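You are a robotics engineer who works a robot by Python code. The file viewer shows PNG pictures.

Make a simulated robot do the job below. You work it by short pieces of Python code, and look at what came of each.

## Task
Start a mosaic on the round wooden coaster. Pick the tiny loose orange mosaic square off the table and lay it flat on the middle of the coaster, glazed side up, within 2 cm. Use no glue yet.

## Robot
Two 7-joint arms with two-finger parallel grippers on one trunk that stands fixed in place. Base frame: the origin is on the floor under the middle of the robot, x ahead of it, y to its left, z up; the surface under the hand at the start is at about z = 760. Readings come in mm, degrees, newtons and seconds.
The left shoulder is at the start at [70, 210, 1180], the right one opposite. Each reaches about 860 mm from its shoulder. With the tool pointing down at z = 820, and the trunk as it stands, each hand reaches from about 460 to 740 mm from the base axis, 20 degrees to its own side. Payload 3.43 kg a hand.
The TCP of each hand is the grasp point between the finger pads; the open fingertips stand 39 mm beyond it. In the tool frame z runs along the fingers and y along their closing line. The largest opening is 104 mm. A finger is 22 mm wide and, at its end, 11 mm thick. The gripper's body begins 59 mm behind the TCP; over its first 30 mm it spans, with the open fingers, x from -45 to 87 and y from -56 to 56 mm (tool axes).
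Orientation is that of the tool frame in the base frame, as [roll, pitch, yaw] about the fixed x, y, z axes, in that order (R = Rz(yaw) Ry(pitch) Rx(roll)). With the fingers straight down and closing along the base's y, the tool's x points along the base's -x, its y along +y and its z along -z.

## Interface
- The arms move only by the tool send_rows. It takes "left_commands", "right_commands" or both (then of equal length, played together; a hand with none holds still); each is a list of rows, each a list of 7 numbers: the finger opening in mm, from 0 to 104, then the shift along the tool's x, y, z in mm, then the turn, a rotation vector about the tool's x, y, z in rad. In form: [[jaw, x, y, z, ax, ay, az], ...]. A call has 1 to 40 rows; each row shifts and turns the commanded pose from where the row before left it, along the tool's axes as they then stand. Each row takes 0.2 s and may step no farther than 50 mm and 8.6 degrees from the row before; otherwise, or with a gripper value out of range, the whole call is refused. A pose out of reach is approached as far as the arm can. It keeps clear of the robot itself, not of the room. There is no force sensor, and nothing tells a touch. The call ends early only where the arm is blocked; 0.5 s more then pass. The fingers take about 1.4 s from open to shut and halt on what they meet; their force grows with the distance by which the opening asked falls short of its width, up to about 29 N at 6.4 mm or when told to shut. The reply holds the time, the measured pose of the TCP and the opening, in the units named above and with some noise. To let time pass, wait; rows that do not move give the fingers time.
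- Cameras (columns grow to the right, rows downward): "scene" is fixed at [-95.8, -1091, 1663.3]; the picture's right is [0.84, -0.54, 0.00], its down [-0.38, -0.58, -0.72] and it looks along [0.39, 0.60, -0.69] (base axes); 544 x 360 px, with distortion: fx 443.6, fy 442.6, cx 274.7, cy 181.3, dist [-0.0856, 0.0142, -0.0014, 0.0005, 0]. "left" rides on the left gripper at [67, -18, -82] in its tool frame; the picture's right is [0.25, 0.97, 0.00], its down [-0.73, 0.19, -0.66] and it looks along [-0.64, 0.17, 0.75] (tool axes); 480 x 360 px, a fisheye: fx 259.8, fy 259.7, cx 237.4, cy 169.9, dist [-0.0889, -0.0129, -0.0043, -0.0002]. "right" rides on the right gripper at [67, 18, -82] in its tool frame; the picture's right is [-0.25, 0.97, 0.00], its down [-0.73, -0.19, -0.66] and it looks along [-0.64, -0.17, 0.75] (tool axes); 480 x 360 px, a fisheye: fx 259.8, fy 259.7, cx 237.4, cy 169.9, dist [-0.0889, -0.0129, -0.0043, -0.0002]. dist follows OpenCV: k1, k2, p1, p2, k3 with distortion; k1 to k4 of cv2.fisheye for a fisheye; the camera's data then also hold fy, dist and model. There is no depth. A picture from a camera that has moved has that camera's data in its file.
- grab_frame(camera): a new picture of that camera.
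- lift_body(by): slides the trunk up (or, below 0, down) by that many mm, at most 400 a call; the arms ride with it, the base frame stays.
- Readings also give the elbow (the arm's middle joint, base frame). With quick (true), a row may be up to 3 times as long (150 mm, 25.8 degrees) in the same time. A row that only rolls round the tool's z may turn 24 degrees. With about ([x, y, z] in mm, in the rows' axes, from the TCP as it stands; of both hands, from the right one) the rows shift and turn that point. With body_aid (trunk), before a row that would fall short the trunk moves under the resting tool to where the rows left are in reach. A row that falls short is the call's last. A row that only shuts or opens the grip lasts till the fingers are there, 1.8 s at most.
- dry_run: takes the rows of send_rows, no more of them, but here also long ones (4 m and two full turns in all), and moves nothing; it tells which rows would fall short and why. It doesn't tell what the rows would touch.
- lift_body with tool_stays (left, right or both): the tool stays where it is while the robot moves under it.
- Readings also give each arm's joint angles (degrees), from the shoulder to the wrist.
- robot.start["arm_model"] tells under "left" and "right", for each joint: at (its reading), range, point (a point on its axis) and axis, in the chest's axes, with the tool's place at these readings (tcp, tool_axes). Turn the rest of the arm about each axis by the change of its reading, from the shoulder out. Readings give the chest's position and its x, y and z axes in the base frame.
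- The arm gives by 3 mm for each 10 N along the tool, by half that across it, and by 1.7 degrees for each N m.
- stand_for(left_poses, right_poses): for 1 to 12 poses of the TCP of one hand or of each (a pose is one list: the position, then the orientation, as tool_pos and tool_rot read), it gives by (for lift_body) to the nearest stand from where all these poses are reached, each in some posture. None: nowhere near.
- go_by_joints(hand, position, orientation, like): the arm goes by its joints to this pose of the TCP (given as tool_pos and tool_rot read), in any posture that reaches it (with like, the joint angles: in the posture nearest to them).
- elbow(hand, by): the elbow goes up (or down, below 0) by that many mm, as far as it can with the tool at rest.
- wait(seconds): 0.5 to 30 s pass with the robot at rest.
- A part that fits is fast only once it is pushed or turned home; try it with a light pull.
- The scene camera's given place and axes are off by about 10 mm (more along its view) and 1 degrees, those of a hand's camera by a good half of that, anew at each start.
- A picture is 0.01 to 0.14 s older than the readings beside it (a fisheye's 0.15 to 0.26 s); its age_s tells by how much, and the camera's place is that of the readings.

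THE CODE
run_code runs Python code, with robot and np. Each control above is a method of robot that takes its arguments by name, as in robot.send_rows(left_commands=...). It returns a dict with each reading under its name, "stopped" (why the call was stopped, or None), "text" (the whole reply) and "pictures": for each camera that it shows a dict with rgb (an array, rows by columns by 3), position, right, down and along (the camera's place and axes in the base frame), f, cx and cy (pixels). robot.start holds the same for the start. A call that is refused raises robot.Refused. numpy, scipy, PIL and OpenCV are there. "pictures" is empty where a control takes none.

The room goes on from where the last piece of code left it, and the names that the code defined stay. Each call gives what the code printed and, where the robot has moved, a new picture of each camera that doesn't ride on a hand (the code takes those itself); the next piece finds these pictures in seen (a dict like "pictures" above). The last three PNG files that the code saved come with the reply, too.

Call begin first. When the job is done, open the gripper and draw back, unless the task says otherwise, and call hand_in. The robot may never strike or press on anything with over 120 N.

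Request:
begin()

```text
The code runs in /workdir/runs/start0.
time_s: 0.0
left_tool_pos: [371.0, -74.4, 1029.6]
left_tool_rot: [180.0, -0.1, -180.0]
left_finger_gap: 104.3
left_joint angles: [125.4, -4.3, -103.4, 110.8, -61.8, 27.1, -152.3]
left_elbow: [361.9, 152.8, 1379.6]
right_tool_pos: [347.6, -417.1, 1015.3]
right_tool_rot: [179.9, -0.1, 180.0]
right_finger_gap: 104.0
right_joint angles: [-12.3, 125.9, 4.8, 127.2, -60.1, 21.5, 138.6]
right_elbow: [145.3, -495.3, 1379.0]
trunk travel left (down, up): [-675.0, 265.0]
chest position: [2.2, -2.5, 1180.4]
chest axes: [[1.0, 0.0, -0.003], [0.0, 1.0, 0.0022], [0.003, -0.0022, 1.0]]
at 0 s; pictures: scene
```

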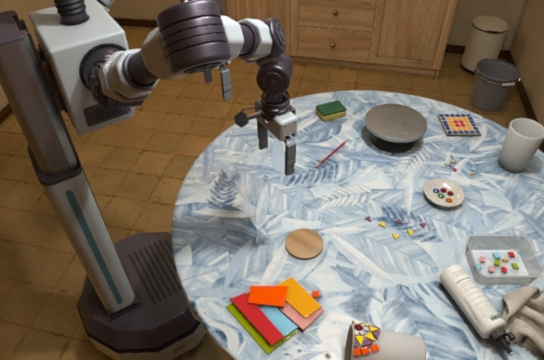

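```python
from PIL import Image
import cv2
print(robot.start.keys())
def save(p,name,s=2,crop=None):
    im=Image.fromarray(p['rgb'])
    if crop: im=im.crop(crop)
    im=im.resize((int(im.width*s),int(im.height*s)),Image.BICUBIC); im.save(name)
P={}
for c in ['scene','left','right']:
    r=robot.grab_frame(camera=c)
    p=r['pictures'][c]; P[c]=p
    print(c,{k:v for k,v in p.items() if k!='rgb'})
    save(p,c+'.png',2.5 if c=='scene' else 2)
print(robot.start['arm_model'])
```

```text
dict_keys(['stopped', 'text', 'time_s', 'left_tool_pos', 'left_tool_rot', 'left_finger_gap', 'left_joint angles', 'left_elbow', 'right_tool_pos', 'right_tool_rot', 'right_finger_gap', 'right_joint angles', 'right_elbow', 'trunk travel left (down, up)', 'chest position', 'chest axes', 'pictures', 'arm_model'])
scene {'position': array([  -95.8, -1091. ,  1663.3]), 'right': array([ 0.8401, -0.5424,  0.    ]), 'down': array([-0.3767, -0.5835, -0.7194]), 'along': array([ 0.3902,  0.6044, -0.6946]), 'f': 443.6, 'cx': 274.7, 'cy': 181.3, 'fy': 442.6, 'dist': array([-0.0856,  0.0142, -0.0014,  0.0005,  0.    ]), 'model': 'radial', 'age_s': 0.04}
left {'position': array([ 302.5,  -91.6, 1111.3]), 'right': array([-0.2535,  0.9674,  0.0019]), 'down': array([0.7305, 0.1902, 0.6558]), 'along': array([ 0.634 ,  0.1677, -0.7549]), 'f': 259.8, 'cx': 237.4, 'cy': 169.9, 'fy': 259.7, 'dist': array([-0.0889, -0.0129, -0.0043, -0.0002]), 'model': 'fisheye', 'age_s': 0.178}
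right {'position': array([ 280.8, -399.5, 1097.3]), 'right': array([0.2533, 0.9673, 0.    ]), 'down': array([ 0.7296, -0.1911,  0.6566]), 'along': array([ 0.6352, -0.1663, -0.7542]), 'f': 259.8, 'cx': 237.4, 'cy': 169.9, 'fy': 259.7, 'dist': array([-0.0889, -0.0129, -0.0043, -0.0002]), 'model': 'fisheye', 'age_s': 0.196}
{'left': {'at': [125.38, -4.27, -103.4, 110.77, -61.78, 27.14, -152.26], 'range': [[-66.0, 170.0], [-23.0, 147.0], [-147.0, 147.0], [2.0, 144.0], [-84.0, 84.0], [-115.0, 115.0], [-172.0, 172.0]], 'point': [[66.4, 141.4, 0.1], [66.4, 212.1, 0.0], [152.9, 204.3, 61.8], [356.9, 156.7, 199.0], [332.3, -52.5, 119.5], [363.2, -68.7, 52.3], [363.5, -68.9, -2.7]], 'axis': [[0.0, -1.0, 0.0022], [-0.5815, 0.0018, 0.8136], [-0.8113, 0.0732, -0.58], [0.5797, 0.2294, -0.7819], [-0.7855, 0.4125, -0.4613], [0.4651, 0.8852, -0.0003], [-0.005, 0.003, 1.0]], 'slides': [False, False, False, False, False, False, False], 'tcp': [364.2, -69.3, -147.2], 'tool_axes': [[-1.0, -0.0005, -0.005], [-0.0004, 1.0, -0.003], [0.005, -0.003, -1.0]]}, 'right': {'at': [-12.26, 125.94, 4.79, 127.25, -60.09, 21.5, 138.63], 'range': [[-66.0, 170.0], [-23.0, 147.0], [-147.0, 147.0], [2.0, 144.0], [-84.0, 84.0], [-115.0, 115.0], [-172.0, 172.0]], 'point': [[66.4, -136.2, 0.7], [66.4, -206.9, 0.9], [79.5, -293.0, 62.2], [140.0, -492.5, 201.0], [320.1, -393.3, 109.2], [341.3, -411.8, 38.9], [341.6, -412.0, -16.1]], 'axis': [[0.0, -1.0, 0.0022], [-0.9778, 0.0005, 0.2094], [0.1229, -0.8083, 0.5758], [0.0872, 0.5867, 0.8051], [0.6962, -0.614, 0.372], [0.6611, 0.7503, 0.0009], [0.005, -0.0032, -1.0]], 'slides': [False, False, False, False, False, False, False], 'tcp': [342.3, -412.5, -160.6], 'tool_axes': [[-1.0, 0.0002, -0.005], [0.0003, 1.0, -0.0032], [0.005, -0.0032, -1.0]]}}
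at 0 s; pictures: scene.png, left.png, right.png
```

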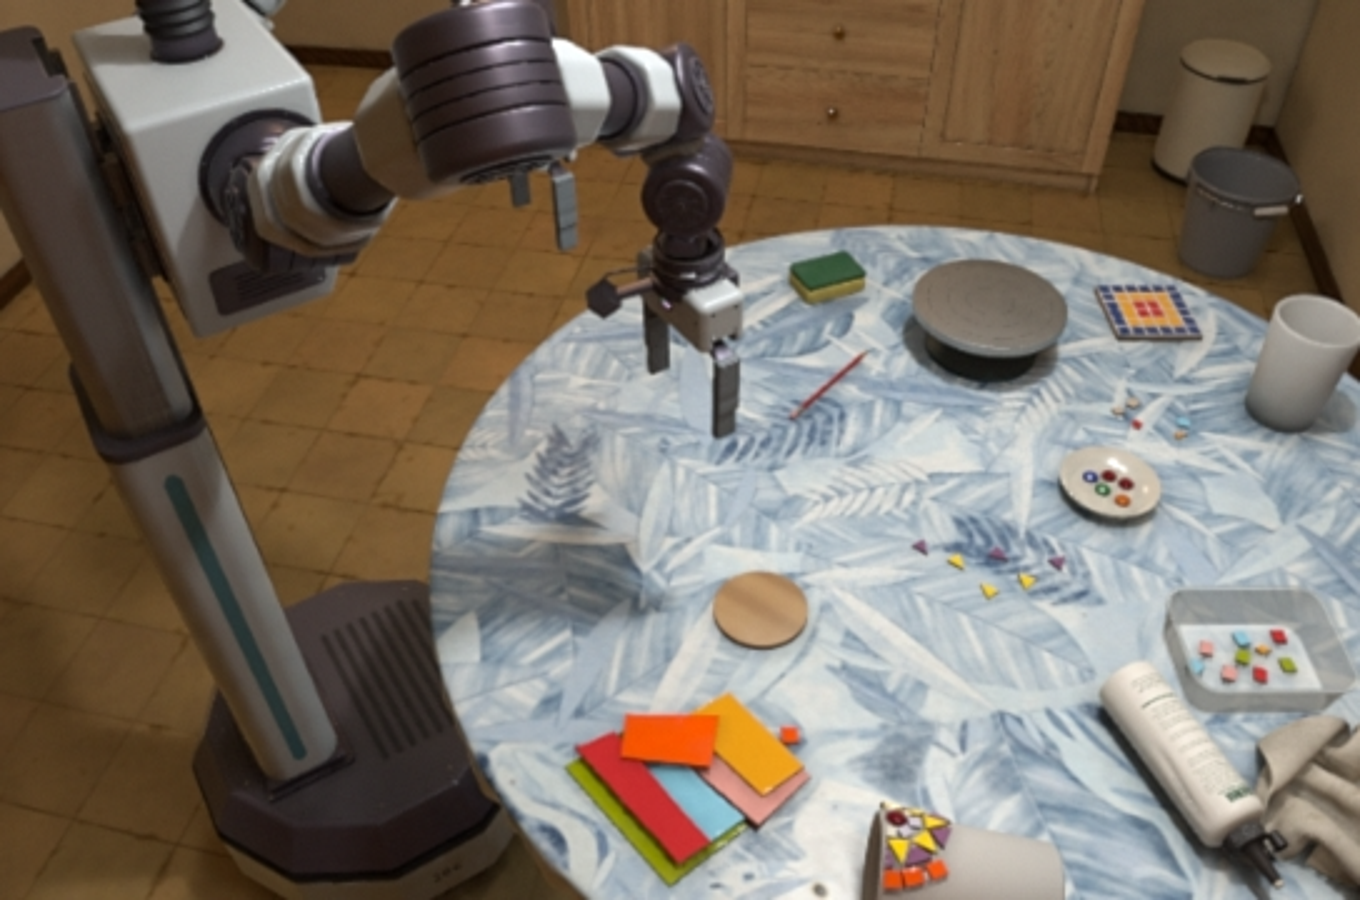

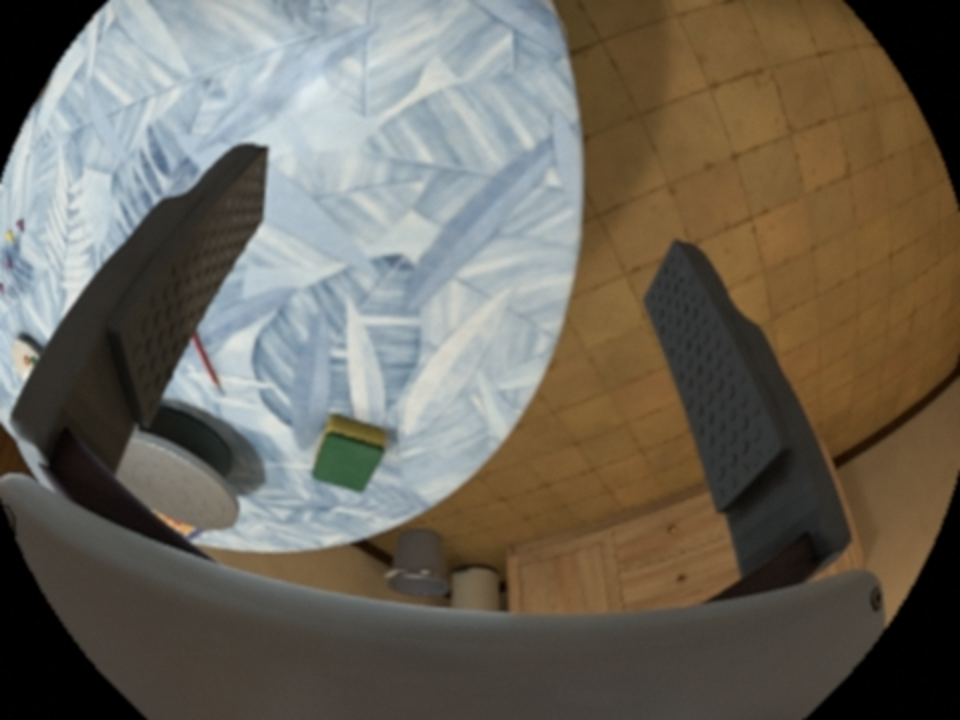

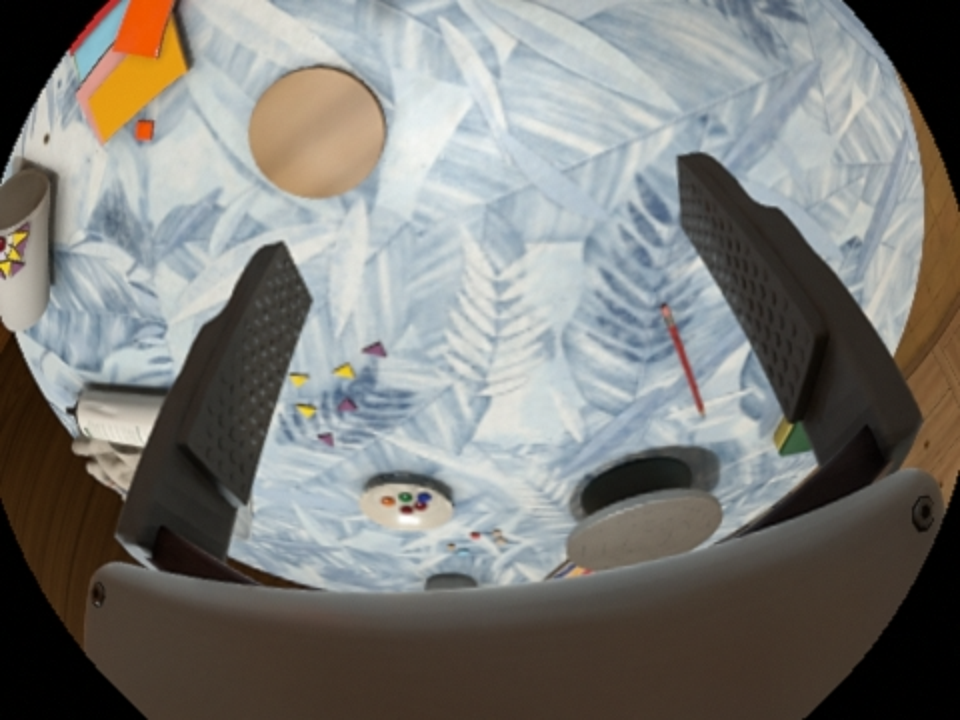

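```python
from scipy.spatial.transform import Rotation as Rot
def ray(p,u,v):
    K=np.array([[p['f'],0,p['cx']],[0,p['fy'],p['cy']],[0,0,1]])
    pt=np.array([[[u,v]]],float)
    if p['model']=='fisheye': n=cv2.fisheye.undistortPoints(pt,K,np.array(p['dist']).reshape(4,1))[0,0]
    else: n=cv2.undistortPoints(pt,K,np.array(p['dist']))[0,0]
    d=n[0]*p['right']+n[1]*p['down']+p['along']
    return np.array(p['position']),d/np.linalg.norm(d)
def onz(p,u,v,z):
    o,d=ray(p,u,v); return o+d*(z-o[2])/d[2]
def proj(p,X):
    X=np.atleast_2d(np.array(X,float))-p['position']
    C=np.stack([X@p['right'],X@p['down'],X@p['along']],1)
    K=np.array([[p['f'],0,p['cx']],[0,p['fy'],p['cy']],[0,0,1]])
    if p['model']=='fisheye': return cv2.fisheye.projectPoints(C.reshape(-1,1,3),np.zeros(3),np.zeros(3),K,np.array(p['dist']).reshape(4,1))[0].reshape(-1,2)
    return cv2.projectPoints(C,np.zeros(3),np.zeros(3),K,np.array(p['dist']))[0].reshape(-1,2)
def tri(rs):
    A=np.zeros((3,3));b=np.zeros(3)
    for o,d in rs:
        M=np.eye(3)-np.outer(d,d);A+=M;b+=M@o
    X=np.linalg.solve(A,b)
    return X,[np.linalg.norm(np.cross(X-o,d)) for o,d in rs]
np.set_printoptions(precision=1,suppress=True)
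print('sq',tri([ray(P['scene'],790/2.5-.3,735/2.5-.3),ray(P['right'],145/2-.25,130/2-.25)]))
print('co',tri([ray(P['scene'],761/2.5-.3,609/2.5-.3),ray(P['right'],317/2-.25,132/2-.25)]))
for z in (750,760,770):
    print(z,onz(P['scene'],316,294,z),onz(P['right'],72.3,65,z),onz(P['scene'],304,243.5,z),onz(P['right'],158,66,z))
save(P['scene'],'a.png',8,(220,220,360,360))
save(P['right'],'b.png',6,(20,0,200,130))
```

```text
sq (array([ 284.4, -674.3,  759.6]), [np.float64(2.344026774111541), np.float64(2.3440267741117067)])
co (array([ 353. , -534.6,  753.4]), [np.float64(0.7427520846640306), np.float64(0.742752084663948)])
750 [ 291.  -671.4  750. ] [ 282.8 -681.   750. ] [ 354.8 -533.   750. ] [ 353.2 -536.2  750. ]
760 [ 286.7 -676.   760. ] [ 282.7 -672.9  760. ] [ 349.9 -539.2  760. ] [ 351.1 -532.2  760. ]
770 [ 282.5 -680.6  770. ] [ 282.6 -664.8  770. ] [ 345.  -545.3  770. ] [ 349.  -528.3  770. ]
at 0 s; pictures: a.png, b.png
```

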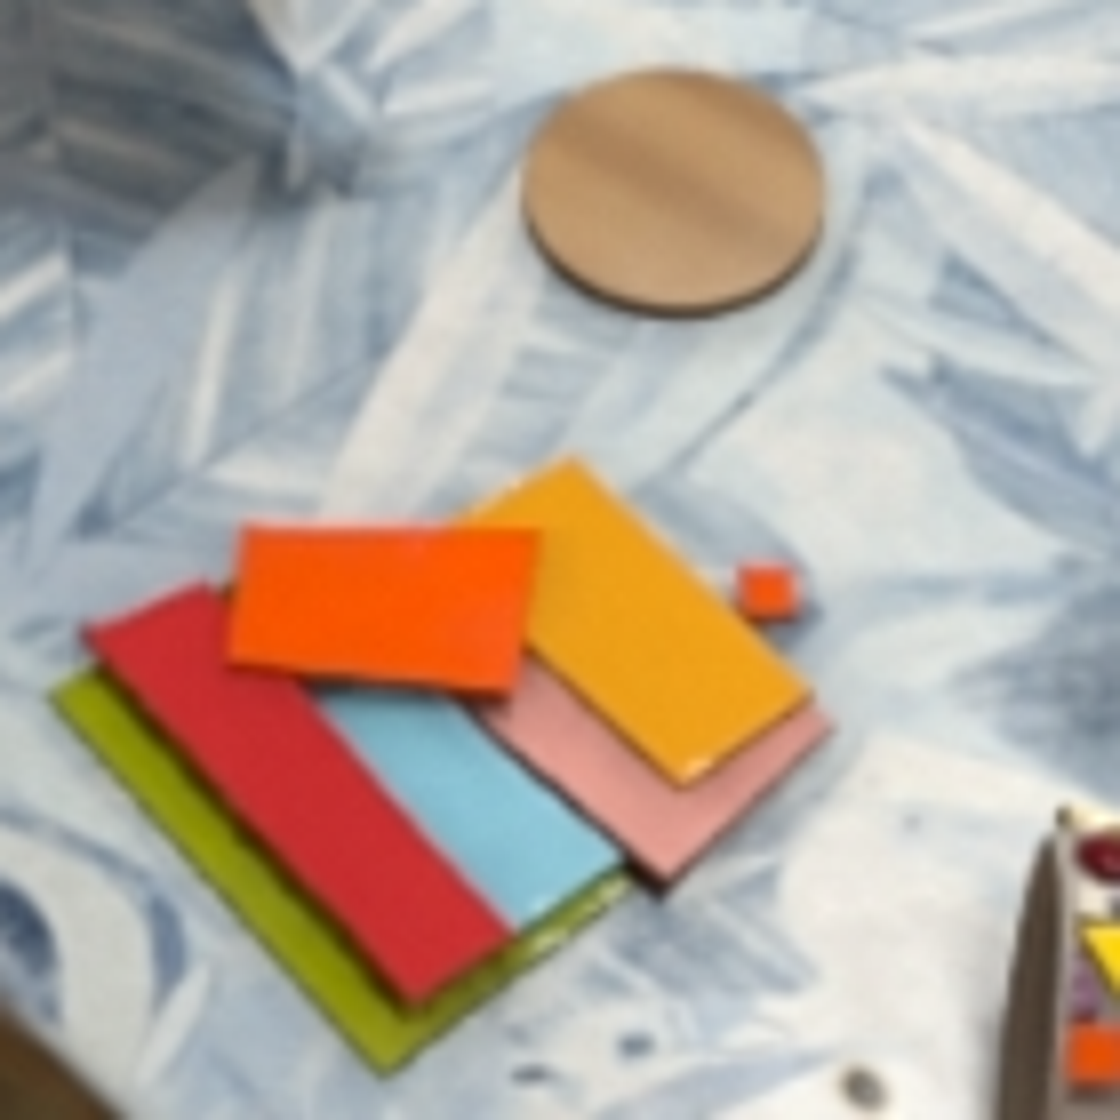

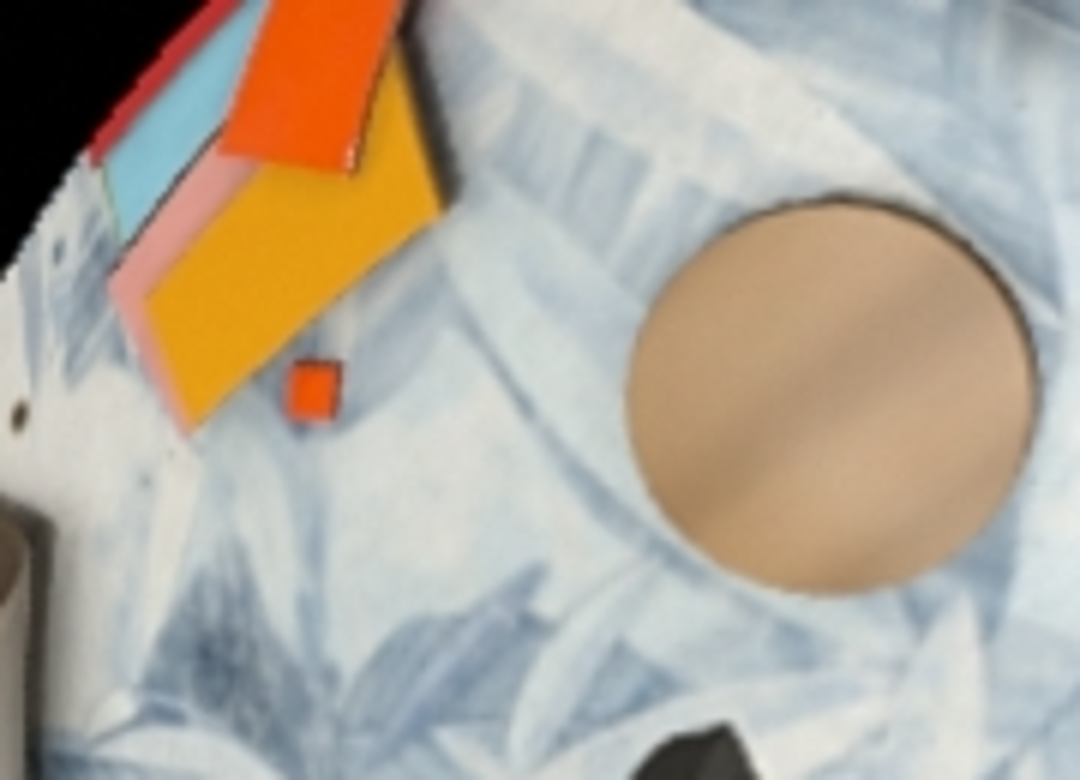

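```python
S={'last':robot.start}
def RR(rpy): return Rot.from_euler('xyz',rpy,degrees=True)
def pose(r=None):
    r=r or S['last']; return np.array(r['right_tool_pos'],float),RR(r['right_tool_rot'])
def rows_to(p0,R0,p1,R1,jaw,step=25,ang=6):
    rv=(R0.inv()*R1).as_rotvec()
    n=max(1,int(np.ceil(max(np.linalg.norm(p1-p0)/step,np.degrees(np.linalg.norm(rv))/ang))))
    rows=[];R=R0
    for i in range(n):
        d=R.inv().apply((p1-p0)/n)
        rows.append([float(jaw)]+list(map(float,d))+list(map(float,rv/n)))
        R=R*Rot.from_rotvec(rv/n)
    return rows
def show(r):
    print('t',r['time_s'],'stop',r['stopped'],'pos',r['right_tool_pos'],'rot',r['right_tool_rot'],'gap',r['right_finger_gap'],'J',r['right_joint angles'],'el',r['right_elbow'])
def go(p,rpy,jaw,step=25,ang=6,dry=False):
    p0,R0=pose()
    R1=rpy if isinstance(rpy,Rot) else RR(rpy)
    rows=rows_to(p0,R0,np.array(p,float),R1,jaw,step,ang)
    if dry:
        print(robot.dry_run(right_commands=rows)['text']);return
    r=robot.send_rows(right_commands=rows); S['last']=r; show(r); return r
def snap(name,cam='right',s=2,crop=None):
    r=robot.grab_frame(camera=cam); p=r['pictures'][cam]; P[name]=p; save(p,name+'.png',s,crop); return p
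go([300,-640,900],[180,0,180],104,dry=True)
for yaw in (180,150,120,90,-150,-120):
    print(yaw); go([284,-674,800],[180,0,yaw],104,dry=True)
```

```text
every row is in reach
180
every row is in reach
150
every row is in reach
120
every row is in reach
90
every row is in reach
-150
every row is in reach
-120
every row is in reach
at 0 s; pictures: scene
```

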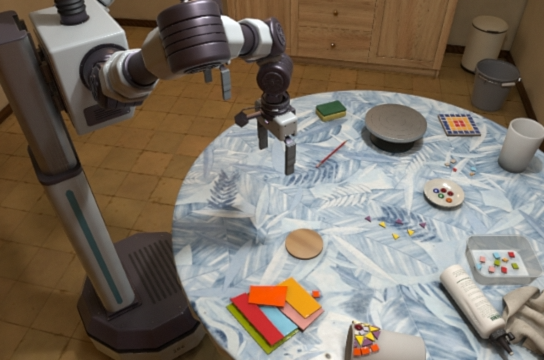

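```python
go([270,-640,900],[180,0,180],104)
robot.wait(seconds=0.5)
p=snap('v1')
print(proj(p,[[284,-674,760],[352,-534,760]]))
```

```text
t 3.5 stop None pos [269.6, -639.2, 901.2] rot [179.9, -0.1, 180.0] gap 104.0 J [5.4, 110.7, -40.0, 94.2, -54.5, 18.1, 91.7] el [81.4, -547.0, 1290.1]
[[204.9  87.2]
 [352.2 119.4]]
at 4 s; pictures: scene, v1.png
```

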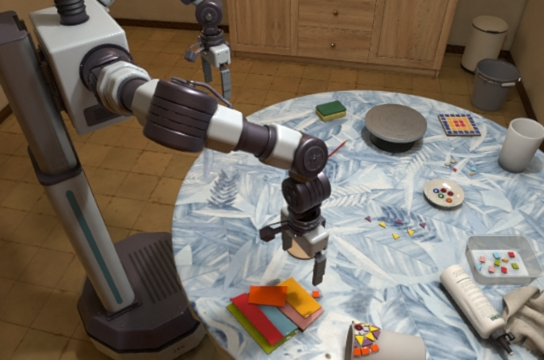

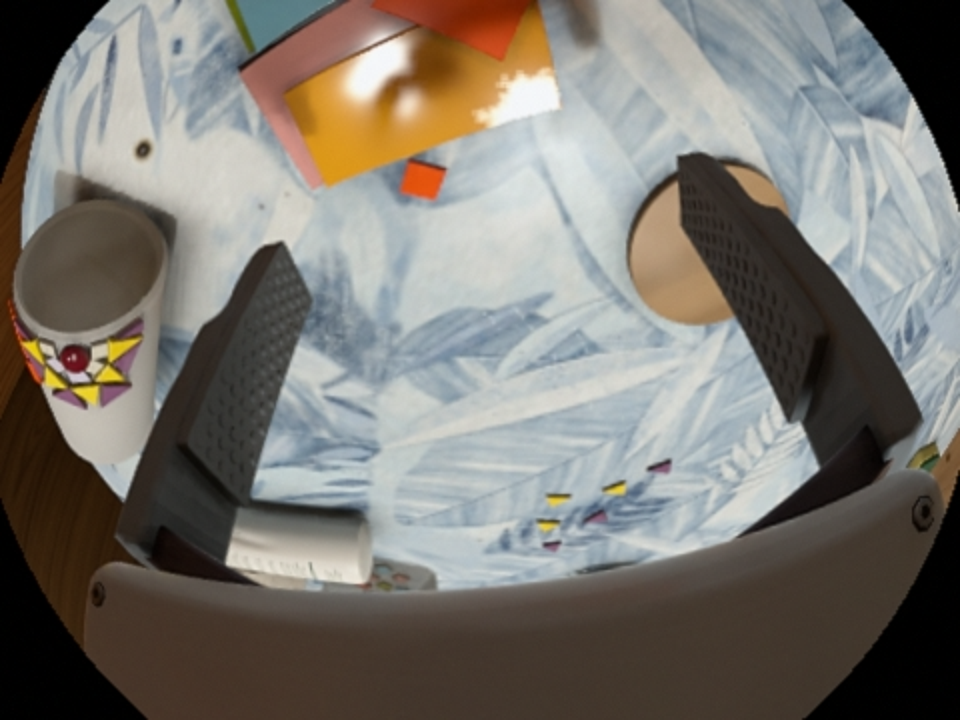

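```python
V={}
def view(name,s=2):
    robot.wait(seconds=0.5)
    r=robot.grab_frame(camera='right'); p=r['pictures']['right']; P[name]=p
    V[name]=dict(p=p,r=r); save(p,name+'.png',s); 
    if 'right_tool_pos' in r: S['last']=r
    return p
print(robot.grab_frame(camera='right').keys())
view('v1')
go([290,-660,860],[180,0,180],104); view('v2')
go([290,-660,860],[180,0,-130],104); view('v3')
def ortho(p,z,x0,x1,y0,y1,res=0.2):
    # picture: up=+x, left=+y
    xs=np.arange(x1,x0,-res); ys=np.arange(y1,y0,-res)
    X,Y=np.meshgrid(xs,ys,indexing='ij')
    uv=proj(p,np.stack([X.ravel(),Y.ravel(),np.full(X.size,z)],1)).astype(np.float32).reshape(X.shape+(2,))
    return cv2.remap(p['rgb'],uv[...,0],uv[...,1],cv2.INTER_CUBIC)
```

```text
dict_keys(['stopped', 'text', 'taken', 'pictures'])
t 5.6 stop None pos [291.4, -660.3, 859.0] rot [180.0, 0.2, -180.0] gap 104.0 J [-8.7, 102.4, -25.4, 82.7, -56.8, 16.1, 85.8] el [107.9, -559.2, 1245.2]
t 8.4 stop None pos [289.5, -659.6, 861.1] rot [-179.8, -0.2, -129.8] gap 104.0 J [-15.5, 107.6, -28.1, 85.3, -46.6, 19.8, 41.2] el [120.0, -550.1, 1270.5]
at 9 s; pictures: scene, v1.png, v2.png, v3.png
```

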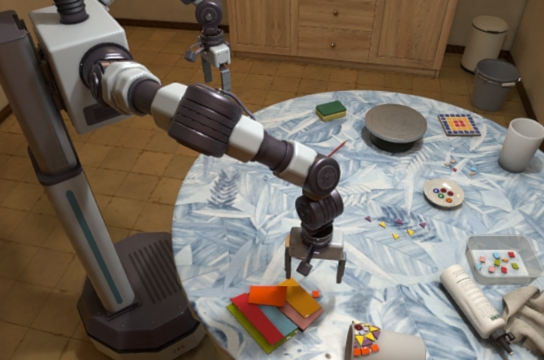

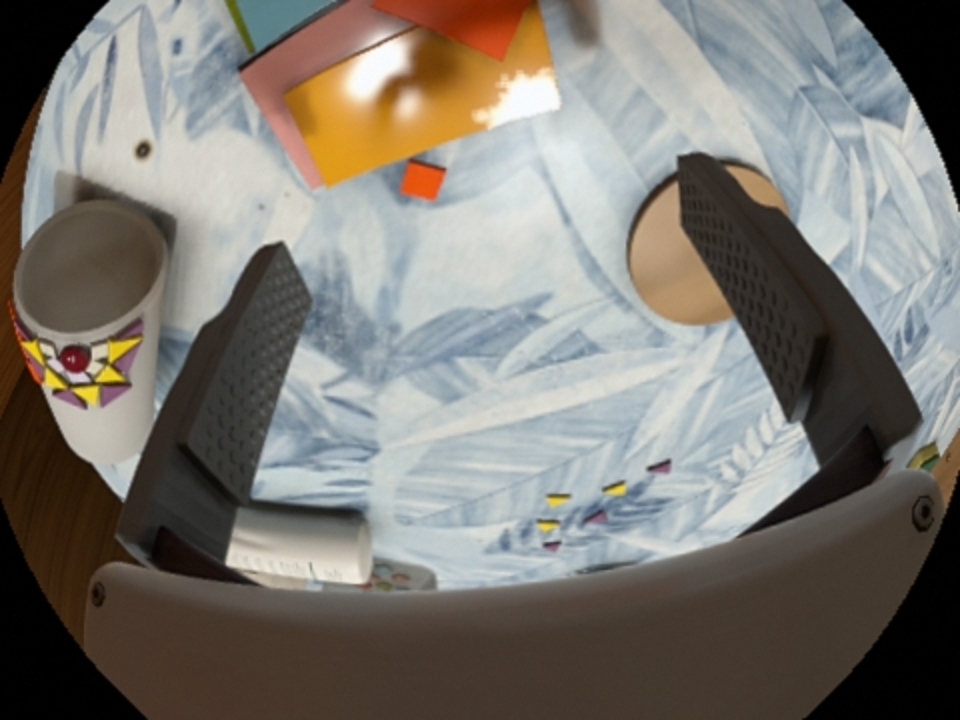

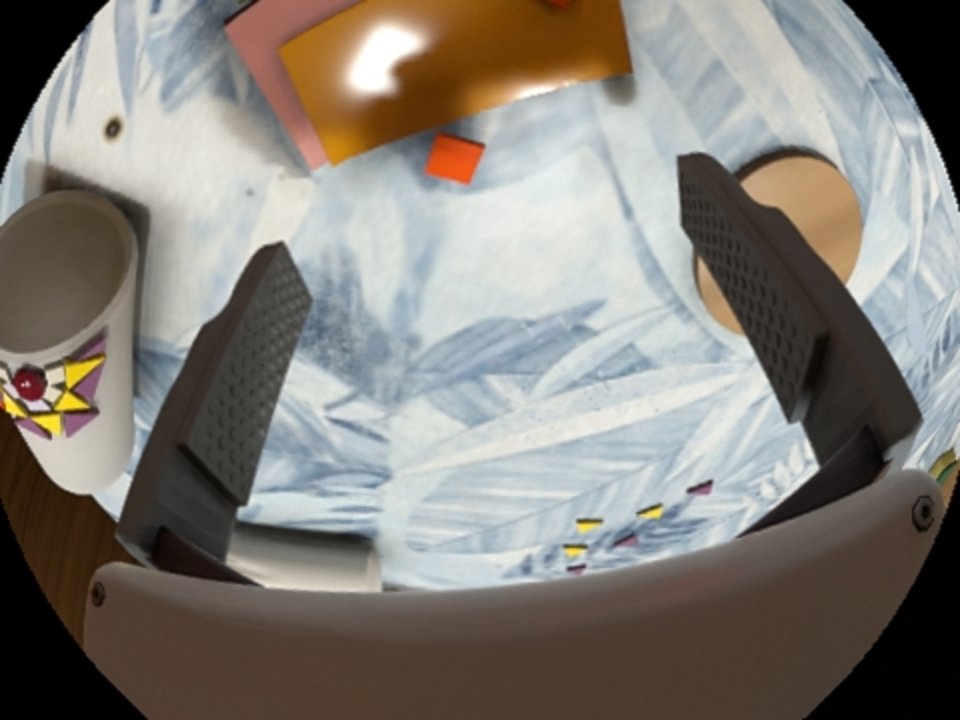

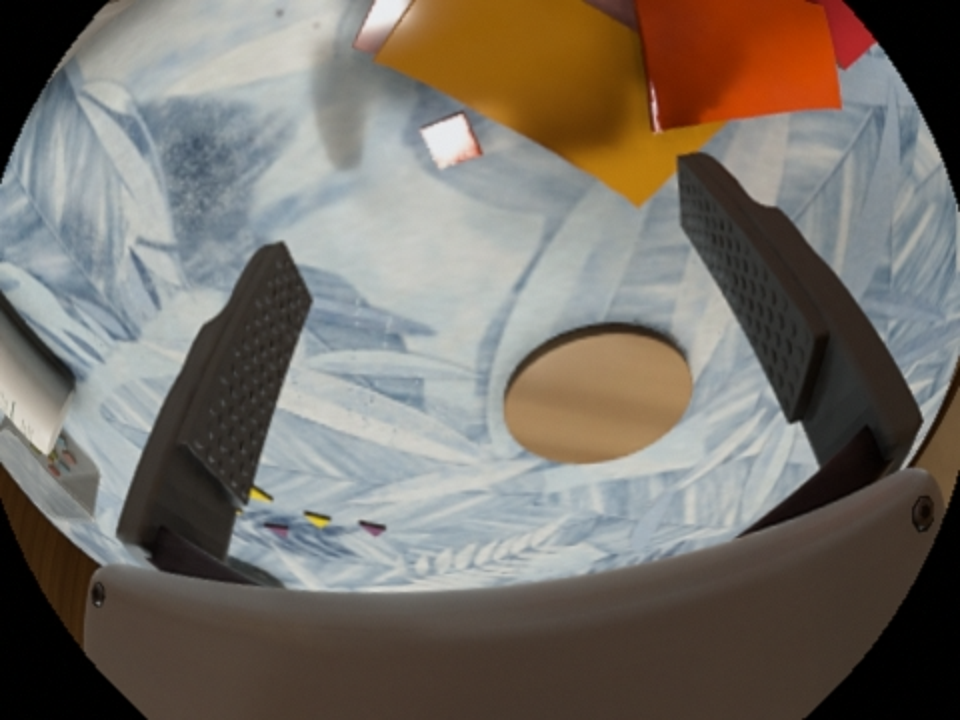

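```python
go([290,-660,860],[180,0,130],104,ang=8); view('v4')
go([285,-670,860],[180,0,80],104,ang=8); view('v5')
go([285,-670,860],[180,0,30],104,dry=True)
```

```text
t 12.7 stop None pos [288.7, -659.3, 858.6] rot [179.8, -0.2, 130.0] gap 104.0 J [2.4, 98.7, -28.4, 81.2, -65.4, 12.5, 131.6] el [95.0, -564.9, 1220.5]
t 18.7 stop None pos [286.0, -670.3, 861.5] rot [-180.0, 0.0, 79.8] gap 104.0 J [41.5, 93.5, -55.1, 75.6, -77.3, 5.8, 173.9] el [85.6, -568.1, 1185.0]
right hand would fall short: row 1, 2, 3, 4, 5, 6, 7, 8, 9 (row 1: joint 7 at its end (1 is at the shoulder); short by 0.0 mm and 6.0 degrees; another posture of the arm reaches the last pose; with body_aid the robot looks for a place from which the rows are in reach)
at 19 s; pictures: scene, v4.png, v5.png
```

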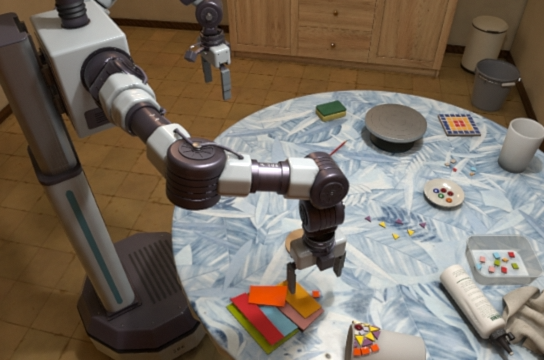

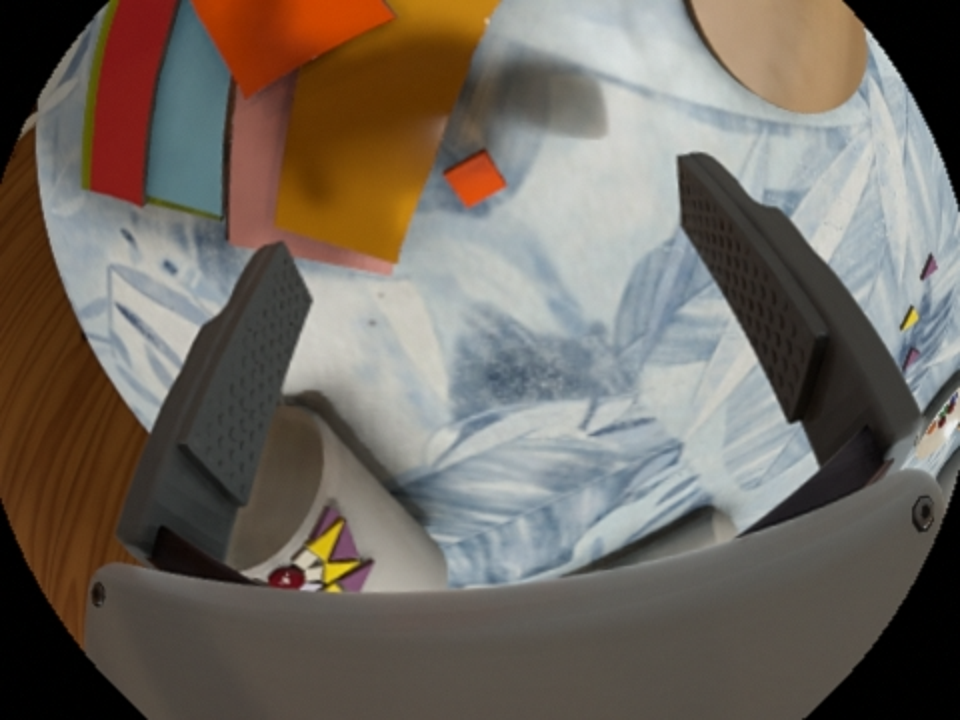

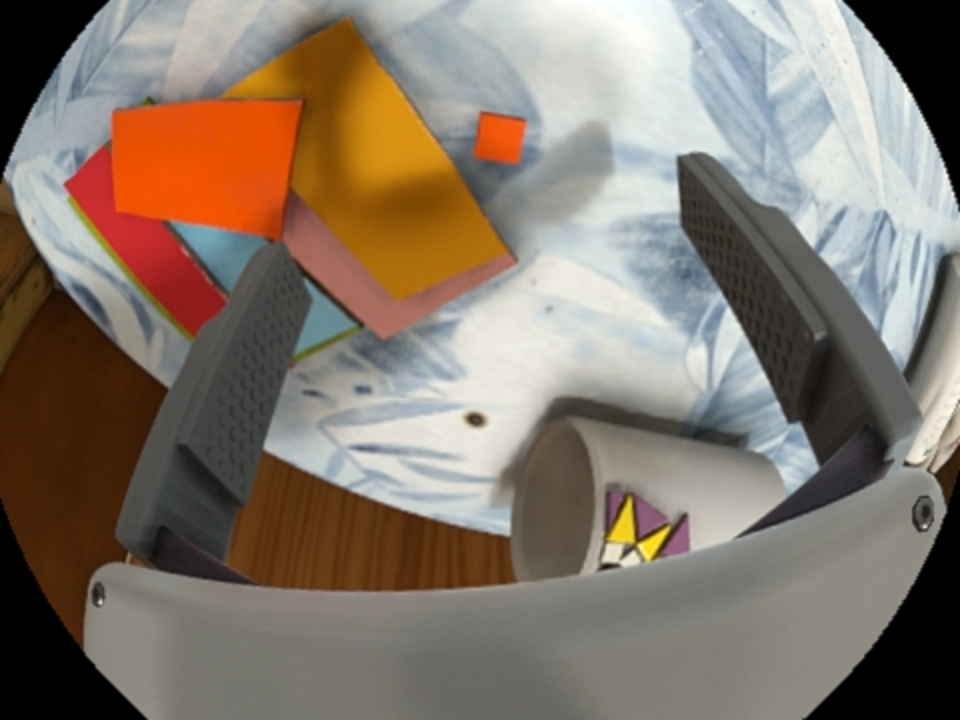

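```python
from scipy.optimize import least_squares
V['v0']=dict(p=P['right'])
# mask of gripper in hand pictures (open fingers)
mask=np.zeros((360,480),np.uint8)
cv2.ellipse(mask,(237,170),(215,215),0,0,360,255,-1)
for poly in ([(265,235),(290,235),(318,295),(250,520),(240,600),(105,560),(130,470),(195,320)],[(670,145),(715,145),(795,205),(930,410),(930,480),(810,480),(775,420),(672,230)],[(0,560),(110,550),(300,580),(560,572),(760,520),(920,455),(960,460),(960,720),(0,720)]):
    cv2.fillPoly(mask,[(np.array(poly)/2).astype(np.int32)],0)
mask=cv2.erode(mask,np.ones((7,7),np.uint8))
def corr(p,x):
    q=dict(p); Rc=np.stack([p['right'],p['down'],p['along']],1)
    u,s_,vt=np.linalg.svd(Rc); Rc=u@vt
    q['position']=p['position']+Rc@x[:3]
    R2=Rc@Rot.from_rotvec(np.radians(x[3:6])).as_matrix()
    q['right'],q['down'],q['along']=R2.T
    return q
def rays(p,uv):
    K=np.array([[p['f'],0,p['cx']],[0,p['fy'],p['cy']],[0,0,1]])
    n=cv2.fisheye.undistortPoints(np.array(uv,float).reshape(-1,1,2),K,np.array(p['dist']).reshape(4,1)).reshape(-1,2)
    return n[:,:1]*p['right']+n[:,1:]*p['down']+p['along']
def onzs(p,uv,z):
    d=rays(p,uv); return p['position']+d*((z-p['position'][2])/d[:,2])[:,None]
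def omap(p,z,x0,x1,y0,y1,res):
    xs=np.arange(x1,x0,-res); ys=np.arange(y1,y0,-res)
    X,Y=np.meshgrid(xs,ys,indexing='ij')
    W=np.stack([X.ravel(),Y.ravel(),np.full(X.size,z)],1)
    uv=proj(p,W).astype(np.float32)
    uv[((W-p['position'])@p['along'])<20]=-10
    return uv.reshape(X.shape+(2,))
def matches(names,x,z,box=(180,560,-820,-400),res=0.7):
    O={}
    for n in names:
        q=corr(V[n]['p'],x); uv=omap(q,z,*box,res)
        im=cv2.remap(q['rgb'],uv[...,0],uv[...,1],cv2.INTER_CUBIC)
        m=cv2.remap(V[n].get('mask',mask),uv[...,0],uv[...,1],cv2.INTER_NEAREST)
        f=im.astype(float)
        blue=((f[...,2]-f[...,0])>-14)&(f.sum(2)>200)
        m=((m>0)&blue).astype(np.uint8); m=cv2.morphologyEx(m,cv2.MORPH_OPEN,np.ones((3,3),np.uint8))
        g=np.log(f[...,0]+10).astype(np.float32); g=cv2.GaussianBlur(g,(0,0),1.2)-cv2.GaussianBlur(g,(0,0),7)
        O[n]=(g,m,uv)
    M=[];h=22;sr=14
    for i,a in enumerate(names):
        for b in names[i+1:]:
            ga,ma,ua=O[a];gb,mb,ub=O[b]
            for r in range(h+sr,ga.shape[0]-h-sr,24):
                for c in range(h+sr,ga.shape[1]-h-sr,24):
                    if ma[r-h:r+h+1,c-h:c+h+1].mean()<0.995 or mb[r-h-4:r+h+5,c-h-4:c+h+5].mean()<0.995: continue
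                    T=ga[r-h:r+h+1,c-h:c+h+1]
                    gy,gx=np.gradient(T); ev=np.linalg.eigvalsh([[(gx*gx).sum(),(gx*gy).sum()],[(gx*gy).sum(),(gy*gy).sum()]])
                    if ev[0]/ev[1]<0.25: continue
                    cc=cv2.matchTemplate(gb[r-h-sr:r+h+sr+1,c-h-sr:c+h+sr+1],T,cv2.TM_CCOEFF_NORMED)
                    k=np.unravel_index(cc.argmax(),cc.shape)
                    if cc[k]<0.8 or min(k)==0 or max(k)==2*sr: continue
                    def sub(a,b,c): return 0.5*(a-c)/(a-2*b+c)
                    dr=k[0]-sr+sub(cc[k[0]-1,k[1]],cc[k],cc[k[0]+1,k[1]]); dc=k[1]-sr+sub(cc[k[0],k[1]-1],cc[k],cc[k[0],k[1]+1])
                    pb=[cv2.getRectSubPix(np.ascontiguousarray(ub[...,j]),(1,1),(float(c+dc),float(r+dr)))[0,0] for j in (0,1)]
                    M.append((a,b,ua[r,c],np.array(pb)))
    return M
def fit(names,M,x,z):
    G={}
    for a,b,u,v in M: G.setdefault((a,b),[]).append((u,v))
    G={k:(np.array([i[0] for i in v]),np.array([i[1] for i in v])) for k,v in G.items()}
    def f(t):
        Q={n:corr(corr(V[n]['p'],t[:6]),t[7+6*i:13+6*i]) for i,n in enumerate(names)}
        out=[(onzs(Q[a],u,t[6])-onzs(Q[b],v,t[6]))[:,:2].ravel()/0.6 for (a,b),(u,v) in G.items()]
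        pri=np.concatenate([t[:3]/4,t[3:6]/0.6,t[7:]/np.tile([.3,.3,.3,.06,.06,.06],len(names))])
        return np.concatenate(out+[pri])
    t0=np.concatenate([x,[z],np.zeros(6*len(names))])
    s=least_squares(f,t0,loss='soft_l1')
    C=np.linalg.inv(s.jac.T@s.jac)
    print('n',len(M),'x',np.round(s.x[:7],2).tolist(),'sd',np.round(np.sqrt(np.diag(C))[:7],2).tolist(),'med res',np.median(np.abs(s.fun[:2*len(M)]))*0.6)
    return s.x
names=['v0','v1','v2','v3','v4','v5']
x=np.zeros(6);zt=752
for it in range(2):
    M=matches(names,x,zt); t=fit(names,M,x,zt); x=t[:6]; zt=t[6]
print(np.round(t[7:].reshape(-1,6),2).tolist())
```

```text
n 331 x [-2.81, 4.29, 3.08, -0.48, 0.69, -0.43, 765.23] sd [0.34, 4.04, 4.65, 0.06, 0.1, 0.11, 6.18] med res 0.09370755159034162
n 504 x [-2.76, 4.51, 3.25, -0.37, 0.75, -0.55, 765.11] sd [0.34, 4.18, 4.81, 0.06, 0.09, 0.1, 6.39] med res 0.08863682255071126
[[-0.07, 0.09, -0.01, 0.05, 0.01, 0.01], [-0.34, -0.01, -0.09, -0.04, 0.01, 0.03], [0.29, -0.28, -0.67, -0.09, -0.05, -0.05], [-0.14, 0.25, 0.06, 0.04, 0.05, -0.04], [0.67, -0.27, 1.0, 0.05, -0.01, 0.03], [-0.08, 0.19, 0.04, -0.03, -0.01, 0.0]]
at 19 s; pictures: none, as the robot has not moved
```

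```python
go([300,-630,880],[180,0,150],104,ang=8)
def Rt(yaw,tx,ty): return RR([180,0,yaw])*Rot.from_rotvec(np.radians([tx,ty,0]))
for nm,pos,R in [('v6',[320,-620,880],Rt(170,0,30)),('v7',[320,-620,880],Rt(170,0,-25)),('v8',[320,-620,880],Rt(170,28,0)),('v9',[320,-620,880],Rt(170,-28,0))]:
    print(nm,R.apply([0,0,1]).round(2).tolist()); go(pos,R,104,dry=True)
```

```text
t 21.8 stop None pos [299.3, -630.9, 880.6] rot [-179.9, -0.1, 150.0] gap 104.0 J [40.2, 94.5, -49.1, 86.6, -81.4, 3.7, 113.8] el [82.5, -564.1, 1186.6]
v6 [-0.49, 0.09, -0.87]
every row is in reach
v7 [0.42, -0.07, -0.91]
every row is in reach
v8 [-0.08, -0.46, -0.88]
every row is in reach
v9 [0.08, 0.46, -0.88]
every row is in reach
at 22 s; pictures: scene
```

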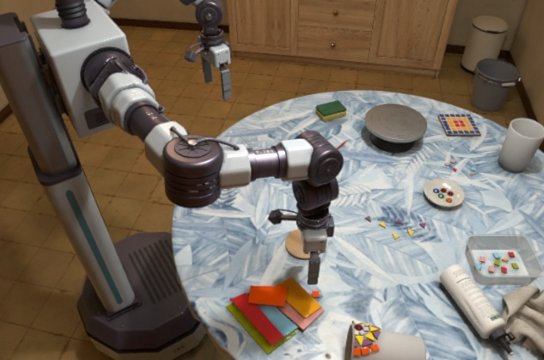

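```python
for nm,pos,R in [('v6',[300,-630,880],Rt(170,0,30)),('v8',[320,-620,880],Rt(170,25,0)),('v7',[320,-620,885],Rt(170,0,-20)),('v9',[320,-620,880],Rt(170,-25,0))]:
    r=go(pos,R,104); view(nm)
    if r['stopped']: break
go([320,-620,880],[180,0,170],104)
names=['v0','v1','v2','v3','v4','v5','v6','v7','v8','v9']
for it in range(2):
    M=matches(names,x,zt); t=fit(names,M,x,zt); x=t[:6]; zt=t[6]
print(np.round(t[7:].reshape(-1,6),2).tolist())
```

```text
t 24.1 stop None pos [300.2, -630.7, 879.2] rot [179.8, -30.0, 170.2] gap 104.0 J [-65.5, 126.3, 2.3, 63.0, -67.6, 48.0, 93.1] el [277.9, -494.2, 1233.8]
t 26.6 stop None pos [320.5, -619.0, 880.9] rot [-154.7, 0.0, 170.0] gap 104.0 J [-30.5, 111.9, -2.9, 106.0, -65.6, -12.1, 125.1] el [165.1, -537.3, 1271.0]
t 28.8 stop None pos [318.9, -621.1, 883.9] rot [179.6, 20.1, 169.8] gap 104.0 J [17.0, 112.8, -57.1, 104.9, -28.1, 6.5, 108.2] el [54.7, -546.6, 1283.9]
t 31.1 stop None pos [321.9, -619.7, 880.7] rot [155.1, -0.2, 169.9] gap 104.0 J [-30.2, 106.4, -11.7, 69.8, -51.5, 51.9, 92.9] el [145.2, -553.4, 1237.5]
t 33.0 stop None pos [317.6, -619.9, 880.9] rot [-179.8, 0.0, 169.8] gap 104.0 J [-13.1, 108.1, -18.9, 91.8, -56.7, 16.3, 106.1] el [119.2, -551.1, 1261.0]
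n 1660 x [-2.79, 1.18, 7.53, -0.41, 0.73, -0.52, 760.64] sd [0.34, 0.42, 0.49, 0.04, 0.06, 0.06, 0.56] med res 0.08090657383183954
n 1627 x [-2.67, 1.08, 7.56, -0.41, 0.73, -0.52, 760.58] sd [0.33, 0.41, 0.48, 0.04, 0.06, 0.06, 0.55] med res 0.08352723802789797
[[-0.17, 0.26, -0.22, 0.1, -0.0, 0.03], [-0.01, 0.03, -0.51, -0.01, 0.02, 0.05], [0.74, -0.25, -1.32, -0.05, -0.05, -0.03], [0.25, 0.68, -0.18, 0.07, 0.07, -0.02], [0.83, -0.7, 0.61, 0.02, -0.02, 0.03], [-0.24, 0.02, -0.05, -0.01, -0.06, -0.0], [-0.1, 0.41, -0.06, -0.03, 0.01, -0.03], [-0.55, -0.18, 0.24, -0.02, 0.03, 0.03], [-0.16, -0.67, 0.63, -0.01, -0.03, -0.08], [0.08, 0.17, 0.77, -0.0, 0.02, -0.01]]
at 33 s; pictures: scene, v8.png, v7.png, v9.png
```

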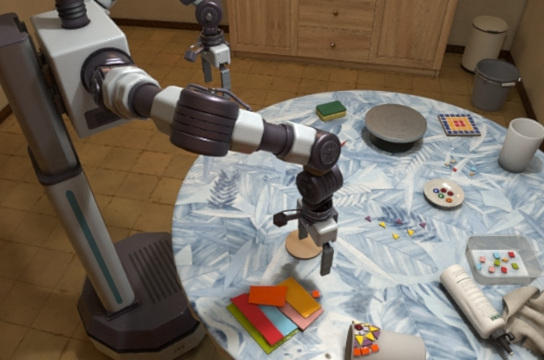

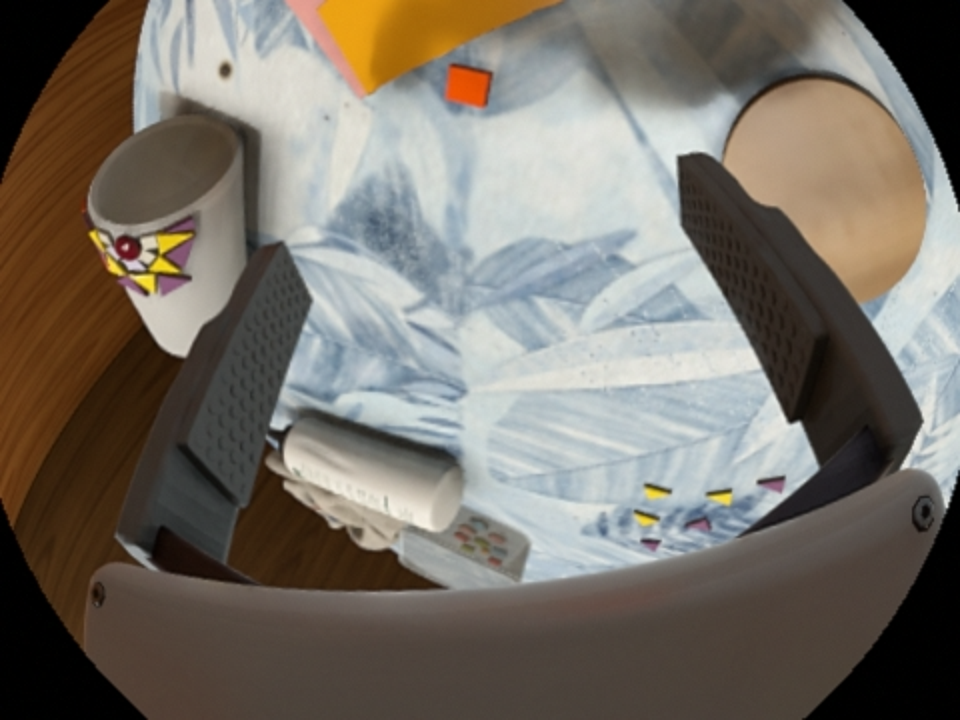

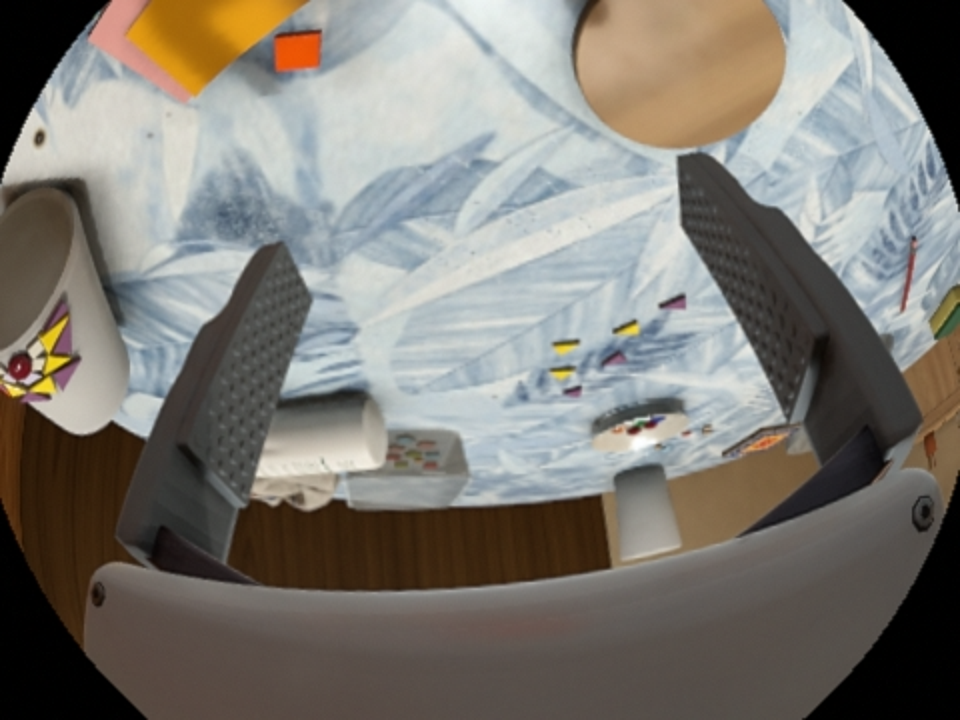

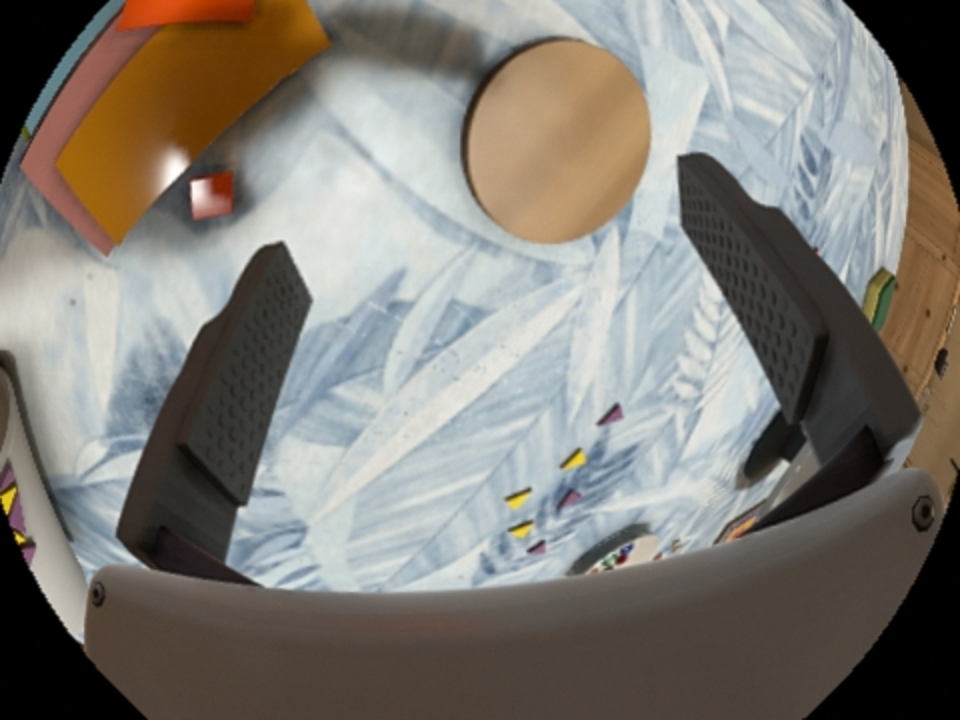

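```python
from PIL import ImageDraw
Q={n:corr(corr(V[n]['p'],t[:6]),t[7+6*i:13+6*i]) for i,n in enumerate(names)}
def omapimg(q,z,box,res,grid=10,label=''):
    im=Image.fromarray(ortho(q,z,*box,res)); d=ImageDraw.Draw(im)
    x0,x1,y0,y1=box
    for xx in np.arange(np.ceil(x0/grid)*grid,x1,grid):
        for yy in np.arange(np.ceil(y0/grid)*grid,y1,grid):
            r_,c_=(x1-xx)/res,(y1-yy)/res
            d.ellipse([c_-1,r_-1,c_+1,r_+1],fill=(0,0,0))
        d.text((0,(x1-xx)/res),str(int(xx)),fill=(0,0,0))
    for yy in np.arange(np.ceil(y0/grid)*grid,y1,grid): d.text(((y1-yy)/res,0),str(int(yy)),fill=(0,0,0))
    d.text((30,15),label,fill=(255,0,0))
    return np.array(im)
box=(245,325,-710,-630)
ims=[omapimg(Q[n],764.5,box,0.2,label=n) for n in ['v2','v3','v4','v5','v6','v7']]
Image.fromarray(np.vstack([np.hstack(ims[:3]),np.hstack(ims[3:])])).save('o.png')
```

```text
at 33 s; pictures: o.png
```

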